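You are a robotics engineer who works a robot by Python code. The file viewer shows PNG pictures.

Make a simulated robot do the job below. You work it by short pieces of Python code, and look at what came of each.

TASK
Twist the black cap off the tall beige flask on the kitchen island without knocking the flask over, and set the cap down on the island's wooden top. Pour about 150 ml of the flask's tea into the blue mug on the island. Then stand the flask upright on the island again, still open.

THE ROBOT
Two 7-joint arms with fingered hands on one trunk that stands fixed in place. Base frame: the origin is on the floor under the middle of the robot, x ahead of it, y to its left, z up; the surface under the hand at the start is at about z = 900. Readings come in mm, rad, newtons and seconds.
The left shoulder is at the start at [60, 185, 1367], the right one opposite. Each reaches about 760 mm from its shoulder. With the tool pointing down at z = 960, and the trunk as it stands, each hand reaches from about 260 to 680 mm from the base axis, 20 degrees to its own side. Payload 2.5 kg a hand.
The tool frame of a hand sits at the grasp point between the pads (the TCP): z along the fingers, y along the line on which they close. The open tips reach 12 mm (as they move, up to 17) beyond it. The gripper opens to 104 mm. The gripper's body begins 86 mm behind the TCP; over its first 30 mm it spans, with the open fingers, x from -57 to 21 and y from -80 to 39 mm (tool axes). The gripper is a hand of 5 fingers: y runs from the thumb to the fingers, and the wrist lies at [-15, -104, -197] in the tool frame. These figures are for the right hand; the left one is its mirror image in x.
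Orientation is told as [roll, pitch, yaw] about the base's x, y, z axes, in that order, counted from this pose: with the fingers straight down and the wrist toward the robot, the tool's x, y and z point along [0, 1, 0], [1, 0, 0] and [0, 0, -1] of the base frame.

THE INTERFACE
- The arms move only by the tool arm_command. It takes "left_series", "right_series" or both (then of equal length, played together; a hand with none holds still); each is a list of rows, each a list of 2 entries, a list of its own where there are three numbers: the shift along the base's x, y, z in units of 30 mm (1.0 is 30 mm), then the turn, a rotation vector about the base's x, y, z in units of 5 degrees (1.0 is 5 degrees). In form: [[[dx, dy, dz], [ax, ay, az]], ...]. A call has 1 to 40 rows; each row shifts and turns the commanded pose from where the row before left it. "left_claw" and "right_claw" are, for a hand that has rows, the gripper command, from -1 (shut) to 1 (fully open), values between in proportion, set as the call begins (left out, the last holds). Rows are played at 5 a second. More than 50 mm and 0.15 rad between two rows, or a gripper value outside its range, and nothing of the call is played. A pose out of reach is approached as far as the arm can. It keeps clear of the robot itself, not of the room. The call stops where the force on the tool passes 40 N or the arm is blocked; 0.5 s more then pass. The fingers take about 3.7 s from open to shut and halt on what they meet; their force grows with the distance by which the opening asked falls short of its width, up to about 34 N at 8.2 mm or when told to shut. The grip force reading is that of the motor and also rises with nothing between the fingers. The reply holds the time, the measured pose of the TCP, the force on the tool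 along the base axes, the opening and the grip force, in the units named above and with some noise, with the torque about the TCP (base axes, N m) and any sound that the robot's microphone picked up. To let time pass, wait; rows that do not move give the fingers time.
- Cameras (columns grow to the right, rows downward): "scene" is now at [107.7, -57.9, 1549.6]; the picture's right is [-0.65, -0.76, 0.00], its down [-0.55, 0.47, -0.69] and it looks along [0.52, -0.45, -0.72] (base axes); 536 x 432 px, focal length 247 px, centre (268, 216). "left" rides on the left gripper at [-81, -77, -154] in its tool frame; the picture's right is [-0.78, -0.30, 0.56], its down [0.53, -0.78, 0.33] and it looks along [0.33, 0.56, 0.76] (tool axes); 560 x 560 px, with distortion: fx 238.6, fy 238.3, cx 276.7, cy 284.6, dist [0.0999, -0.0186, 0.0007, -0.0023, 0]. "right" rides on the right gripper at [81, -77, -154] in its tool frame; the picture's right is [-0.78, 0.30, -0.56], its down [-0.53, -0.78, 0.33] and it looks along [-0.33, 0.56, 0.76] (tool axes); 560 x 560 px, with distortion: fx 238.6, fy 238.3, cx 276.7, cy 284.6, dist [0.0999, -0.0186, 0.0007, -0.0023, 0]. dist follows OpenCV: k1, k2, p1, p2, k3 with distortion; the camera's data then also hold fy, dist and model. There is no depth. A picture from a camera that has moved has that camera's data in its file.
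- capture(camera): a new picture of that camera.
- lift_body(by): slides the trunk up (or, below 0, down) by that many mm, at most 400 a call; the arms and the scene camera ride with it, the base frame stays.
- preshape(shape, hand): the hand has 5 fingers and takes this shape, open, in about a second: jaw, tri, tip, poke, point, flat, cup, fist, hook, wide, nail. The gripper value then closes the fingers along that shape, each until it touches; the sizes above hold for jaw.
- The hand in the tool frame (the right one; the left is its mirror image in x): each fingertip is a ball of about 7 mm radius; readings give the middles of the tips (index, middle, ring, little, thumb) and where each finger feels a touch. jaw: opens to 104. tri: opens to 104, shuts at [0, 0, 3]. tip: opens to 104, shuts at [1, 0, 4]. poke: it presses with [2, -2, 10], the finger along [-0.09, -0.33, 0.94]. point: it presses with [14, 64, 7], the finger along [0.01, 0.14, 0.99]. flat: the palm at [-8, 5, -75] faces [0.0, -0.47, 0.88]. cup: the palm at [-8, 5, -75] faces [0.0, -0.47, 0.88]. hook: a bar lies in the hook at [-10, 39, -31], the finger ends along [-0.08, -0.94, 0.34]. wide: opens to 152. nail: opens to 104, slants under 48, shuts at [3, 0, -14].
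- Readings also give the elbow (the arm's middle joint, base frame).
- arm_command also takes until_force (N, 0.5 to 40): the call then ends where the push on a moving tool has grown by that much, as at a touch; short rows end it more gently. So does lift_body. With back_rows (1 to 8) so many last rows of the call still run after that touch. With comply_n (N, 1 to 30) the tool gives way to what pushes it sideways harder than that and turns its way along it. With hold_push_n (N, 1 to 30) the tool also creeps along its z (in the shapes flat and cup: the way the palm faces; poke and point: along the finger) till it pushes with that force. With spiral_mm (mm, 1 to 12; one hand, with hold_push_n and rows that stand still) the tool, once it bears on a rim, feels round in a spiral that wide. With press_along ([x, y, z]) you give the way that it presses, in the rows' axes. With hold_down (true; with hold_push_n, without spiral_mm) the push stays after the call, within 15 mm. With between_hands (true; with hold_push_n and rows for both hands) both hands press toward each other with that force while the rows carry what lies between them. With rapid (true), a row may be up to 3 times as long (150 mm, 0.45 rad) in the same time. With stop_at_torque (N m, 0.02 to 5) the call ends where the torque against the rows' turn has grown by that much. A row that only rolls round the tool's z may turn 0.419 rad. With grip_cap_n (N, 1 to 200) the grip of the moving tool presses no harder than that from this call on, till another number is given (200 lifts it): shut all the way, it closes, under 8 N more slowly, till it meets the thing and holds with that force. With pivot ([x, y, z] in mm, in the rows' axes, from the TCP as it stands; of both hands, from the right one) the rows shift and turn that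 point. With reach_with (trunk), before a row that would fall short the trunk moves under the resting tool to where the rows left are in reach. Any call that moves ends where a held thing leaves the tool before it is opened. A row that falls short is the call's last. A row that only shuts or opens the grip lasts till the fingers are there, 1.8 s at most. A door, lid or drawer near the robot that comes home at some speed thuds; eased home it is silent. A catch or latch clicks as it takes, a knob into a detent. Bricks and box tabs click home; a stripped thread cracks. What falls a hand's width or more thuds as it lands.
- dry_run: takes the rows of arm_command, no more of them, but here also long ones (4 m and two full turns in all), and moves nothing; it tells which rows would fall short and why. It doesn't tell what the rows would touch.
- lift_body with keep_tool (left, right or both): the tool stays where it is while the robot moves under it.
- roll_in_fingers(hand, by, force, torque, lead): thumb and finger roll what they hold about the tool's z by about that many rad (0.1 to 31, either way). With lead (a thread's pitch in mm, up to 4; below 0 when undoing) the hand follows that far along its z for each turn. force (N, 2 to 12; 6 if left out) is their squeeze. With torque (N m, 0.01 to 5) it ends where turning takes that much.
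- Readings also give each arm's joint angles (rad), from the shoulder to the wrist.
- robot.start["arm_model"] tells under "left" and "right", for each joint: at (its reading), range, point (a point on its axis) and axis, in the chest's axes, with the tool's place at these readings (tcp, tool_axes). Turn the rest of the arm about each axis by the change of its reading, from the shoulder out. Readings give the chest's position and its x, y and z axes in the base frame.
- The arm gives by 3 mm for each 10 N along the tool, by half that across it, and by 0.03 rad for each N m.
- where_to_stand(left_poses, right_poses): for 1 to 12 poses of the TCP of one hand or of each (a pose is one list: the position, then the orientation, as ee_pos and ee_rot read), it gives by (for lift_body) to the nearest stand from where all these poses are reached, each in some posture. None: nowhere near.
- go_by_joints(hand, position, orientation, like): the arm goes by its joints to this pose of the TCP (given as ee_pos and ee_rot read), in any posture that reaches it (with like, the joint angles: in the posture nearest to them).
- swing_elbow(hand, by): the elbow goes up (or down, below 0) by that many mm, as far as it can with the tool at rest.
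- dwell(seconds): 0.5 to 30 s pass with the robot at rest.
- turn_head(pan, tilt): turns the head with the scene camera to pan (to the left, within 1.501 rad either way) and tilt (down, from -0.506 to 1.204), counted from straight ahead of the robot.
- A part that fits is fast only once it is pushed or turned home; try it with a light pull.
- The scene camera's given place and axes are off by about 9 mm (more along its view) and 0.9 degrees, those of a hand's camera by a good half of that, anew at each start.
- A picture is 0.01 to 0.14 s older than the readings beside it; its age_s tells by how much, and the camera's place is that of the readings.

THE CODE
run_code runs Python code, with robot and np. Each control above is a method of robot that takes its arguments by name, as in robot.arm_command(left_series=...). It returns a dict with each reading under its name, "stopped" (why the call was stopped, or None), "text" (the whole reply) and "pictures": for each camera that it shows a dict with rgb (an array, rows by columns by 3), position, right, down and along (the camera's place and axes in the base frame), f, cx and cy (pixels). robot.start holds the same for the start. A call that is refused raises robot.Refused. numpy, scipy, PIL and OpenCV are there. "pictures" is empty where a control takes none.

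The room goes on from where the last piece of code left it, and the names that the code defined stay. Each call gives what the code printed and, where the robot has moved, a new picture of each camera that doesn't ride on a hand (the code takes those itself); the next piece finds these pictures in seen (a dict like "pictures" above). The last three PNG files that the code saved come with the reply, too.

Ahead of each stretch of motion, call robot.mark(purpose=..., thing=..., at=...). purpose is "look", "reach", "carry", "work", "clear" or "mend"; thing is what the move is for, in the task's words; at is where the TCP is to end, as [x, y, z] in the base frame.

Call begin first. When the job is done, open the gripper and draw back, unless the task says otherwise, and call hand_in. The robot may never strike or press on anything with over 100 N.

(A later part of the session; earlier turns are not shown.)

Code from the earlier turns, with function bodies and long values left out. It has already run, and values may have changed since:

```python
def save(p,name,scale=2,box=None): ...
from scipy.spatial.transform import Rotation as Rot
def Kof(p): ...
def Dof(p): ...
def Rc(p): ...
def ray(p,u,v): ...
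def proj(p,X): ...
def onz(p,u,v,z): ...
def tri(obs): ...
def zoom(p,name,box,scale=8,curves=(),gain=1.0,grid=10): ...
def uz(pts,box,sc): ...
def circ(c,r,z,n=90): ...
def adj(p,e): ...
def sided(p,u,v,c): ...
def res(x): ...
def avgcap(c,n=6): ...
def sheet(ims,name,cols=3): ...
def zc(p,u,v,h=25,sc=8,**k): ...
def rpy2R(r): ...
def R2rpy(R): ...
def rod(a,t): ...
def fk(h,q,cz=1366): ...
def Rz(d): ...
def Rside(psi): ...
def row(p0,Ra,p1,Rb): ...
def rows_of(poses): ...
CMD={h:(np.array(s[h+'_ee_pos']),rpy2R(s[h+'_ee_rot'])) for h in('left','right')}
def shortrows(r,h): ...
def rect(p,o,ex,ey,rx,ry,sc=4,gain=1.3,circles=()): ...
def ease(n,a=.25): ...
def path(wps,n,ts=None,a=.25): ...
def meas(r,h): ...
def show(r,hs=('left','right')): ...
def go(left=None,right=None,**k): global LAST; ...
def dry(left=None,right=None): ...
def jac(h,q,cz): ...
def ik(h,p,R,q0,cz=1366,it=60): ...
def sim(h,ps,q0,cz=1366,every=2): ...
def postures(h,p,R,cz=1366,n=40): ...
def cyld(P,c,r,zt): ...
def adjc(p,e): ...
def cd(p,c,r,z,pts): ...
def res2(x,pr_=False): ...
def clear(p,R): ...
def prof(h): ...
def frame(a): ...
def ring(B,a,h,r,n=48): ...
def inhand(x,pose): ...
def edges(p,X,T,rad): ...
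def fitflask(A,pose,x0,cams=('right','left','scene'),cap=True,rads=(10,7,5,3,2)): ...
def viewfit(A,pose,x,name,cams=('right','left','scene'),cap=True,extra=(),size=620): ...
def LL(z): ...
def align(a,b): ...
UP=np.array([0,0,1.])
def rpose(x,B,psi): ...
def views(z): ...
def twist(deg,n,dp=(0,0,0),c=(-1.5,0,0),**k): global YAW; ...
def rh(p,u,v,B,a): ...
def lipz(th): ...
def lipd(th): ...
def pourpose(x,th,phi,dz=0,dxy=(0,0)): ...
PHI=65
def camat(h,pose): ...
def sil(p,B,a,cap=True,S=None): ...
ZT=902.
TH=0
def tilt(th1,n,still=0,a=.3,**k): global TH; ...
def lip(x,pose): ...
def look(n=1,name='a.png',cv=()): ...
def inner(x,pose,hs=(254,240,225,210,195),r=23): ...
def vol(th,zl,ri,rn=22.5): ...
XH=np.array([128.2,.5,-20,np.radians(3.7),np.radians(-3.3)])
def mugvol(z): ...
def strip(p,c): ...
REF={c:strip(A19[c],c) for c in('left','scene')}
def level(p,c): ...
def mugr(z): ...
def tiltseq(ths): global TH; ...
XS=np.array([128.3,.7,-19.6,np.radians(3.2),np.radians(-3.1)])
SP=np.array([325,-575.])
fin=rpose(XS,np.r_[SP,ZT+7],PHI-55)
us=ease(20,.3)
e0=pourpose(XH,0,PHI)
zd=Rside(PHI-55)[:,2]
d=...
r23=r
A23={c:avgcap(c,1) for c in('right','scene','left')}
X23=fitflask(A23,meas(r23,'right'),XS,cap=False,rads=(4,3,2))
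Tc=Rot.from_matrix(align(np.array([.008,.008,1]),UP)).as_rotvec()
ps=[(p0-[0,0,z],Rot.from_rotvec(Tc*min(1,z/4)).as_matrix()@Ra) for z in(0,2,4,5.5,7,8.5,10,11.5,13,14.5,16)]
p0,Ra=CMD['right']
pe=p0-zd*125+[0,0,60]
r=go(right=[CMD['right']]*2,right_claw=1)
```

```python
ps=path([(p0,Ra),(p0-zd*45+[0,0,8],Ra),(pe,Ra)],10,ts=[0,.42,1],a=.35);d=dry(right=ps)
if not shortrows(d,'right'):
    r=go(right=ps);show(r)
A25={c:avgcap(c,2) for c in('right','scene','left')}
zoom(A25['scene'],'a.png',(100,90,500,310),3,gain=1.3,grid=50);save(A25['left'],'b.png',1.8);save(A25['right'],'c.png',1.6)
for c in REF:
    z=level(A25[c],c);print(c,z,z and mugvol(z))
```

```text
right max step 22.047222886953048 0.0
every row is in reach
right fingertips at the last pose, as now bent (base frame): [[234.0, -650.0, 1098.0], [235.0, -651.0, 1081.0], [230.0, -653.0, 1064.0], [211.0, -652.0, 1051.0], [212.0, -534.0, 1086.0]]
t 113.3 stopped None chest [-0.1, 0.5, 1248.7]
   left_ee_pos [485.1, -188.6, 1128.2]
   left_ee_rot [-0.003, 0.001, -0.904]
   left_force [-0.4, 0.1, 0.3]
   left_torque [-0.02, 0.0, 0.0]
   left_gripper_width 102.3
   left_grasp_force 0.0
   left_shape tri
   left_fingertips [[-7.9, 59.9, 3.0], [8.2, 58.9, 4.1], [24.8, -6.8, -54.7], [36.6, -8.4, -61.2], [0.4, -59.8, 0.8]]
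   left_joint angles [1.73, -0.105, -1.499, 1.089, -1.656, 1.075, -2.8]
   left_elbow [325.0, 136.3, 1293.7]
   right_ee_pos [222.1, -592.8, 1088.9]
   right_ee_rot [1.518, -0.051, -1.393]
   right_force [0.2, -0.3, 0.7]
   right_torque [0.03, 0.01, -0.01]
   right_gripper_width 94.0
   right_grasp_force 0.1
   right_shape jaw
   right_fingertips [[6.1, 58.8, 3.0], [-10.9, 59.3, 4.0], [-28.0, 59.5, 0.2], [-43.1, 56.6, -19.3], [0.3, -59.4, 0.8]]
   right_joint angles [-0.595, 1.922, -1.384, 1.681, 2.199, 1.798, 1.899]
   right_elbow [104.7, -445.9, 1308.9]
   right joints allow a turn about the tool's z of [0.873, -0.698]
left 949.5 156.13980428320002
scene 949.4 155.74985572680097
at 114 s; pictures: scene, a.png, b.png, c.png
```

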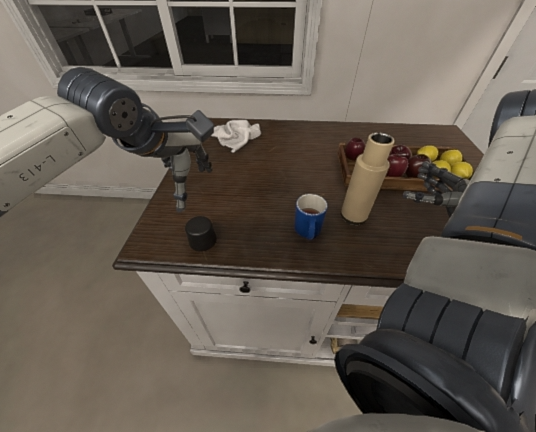

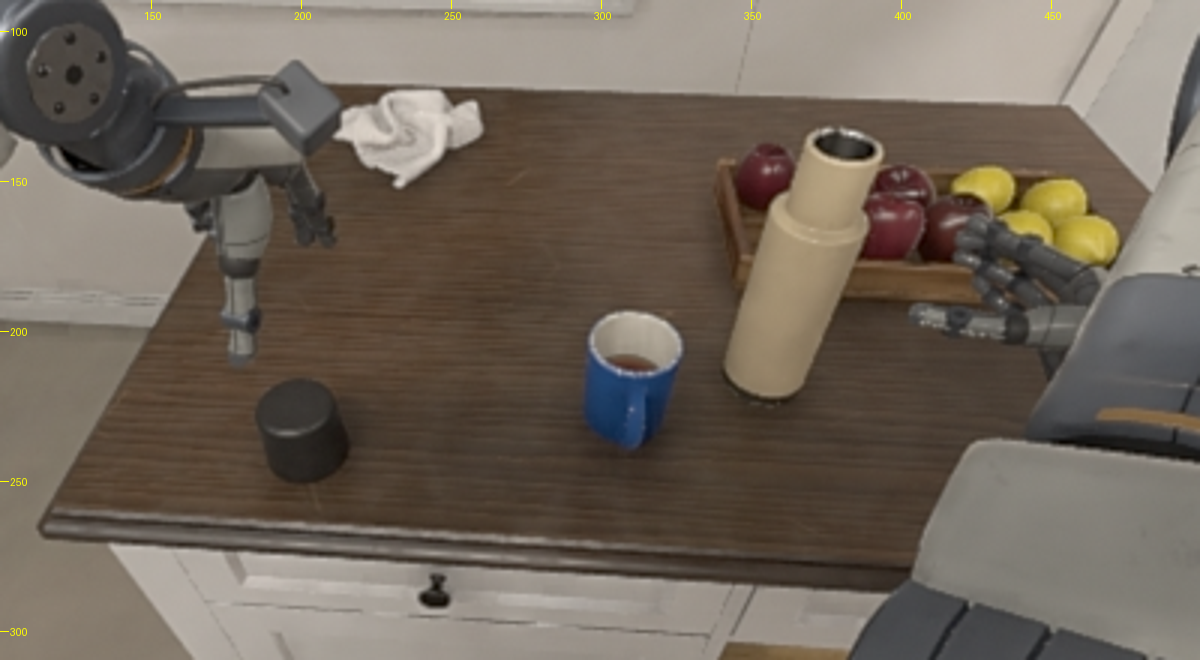

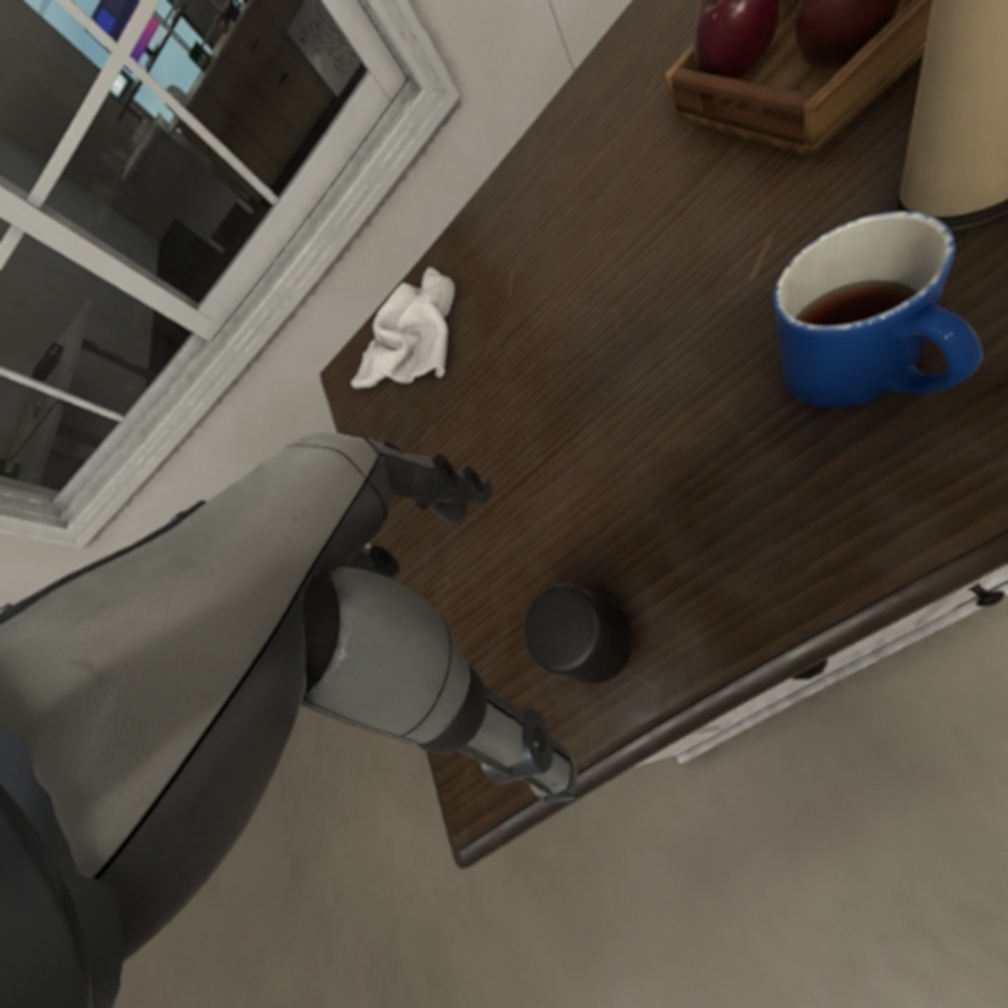

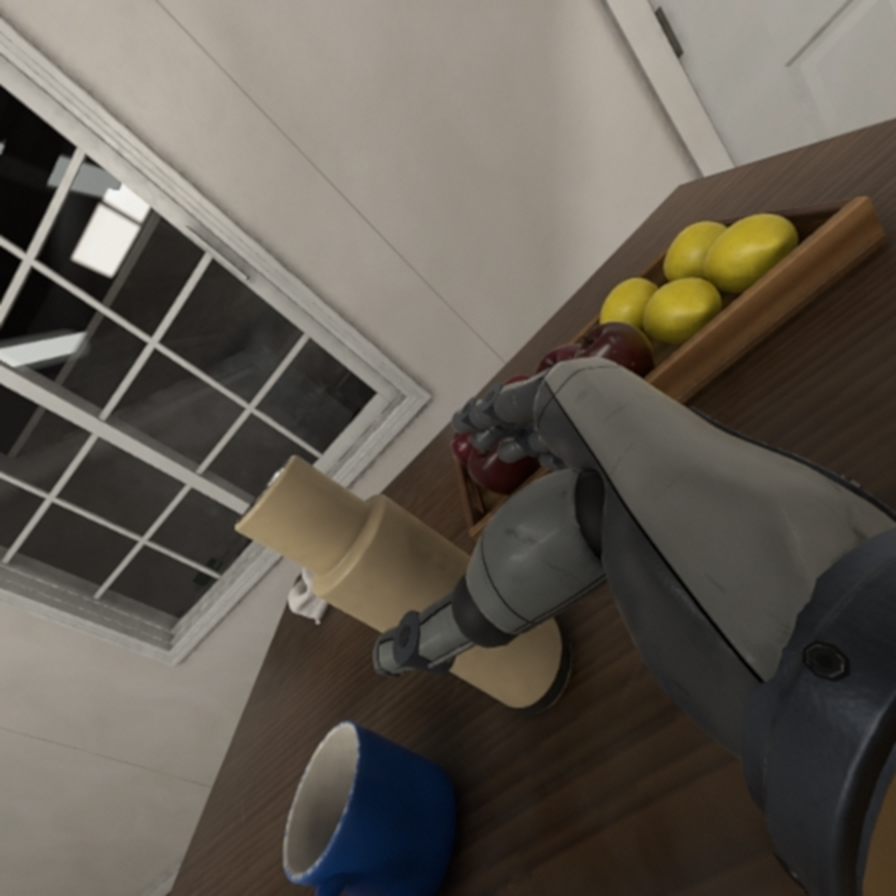

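Request:
hand_in()

```text
Handed in.
```

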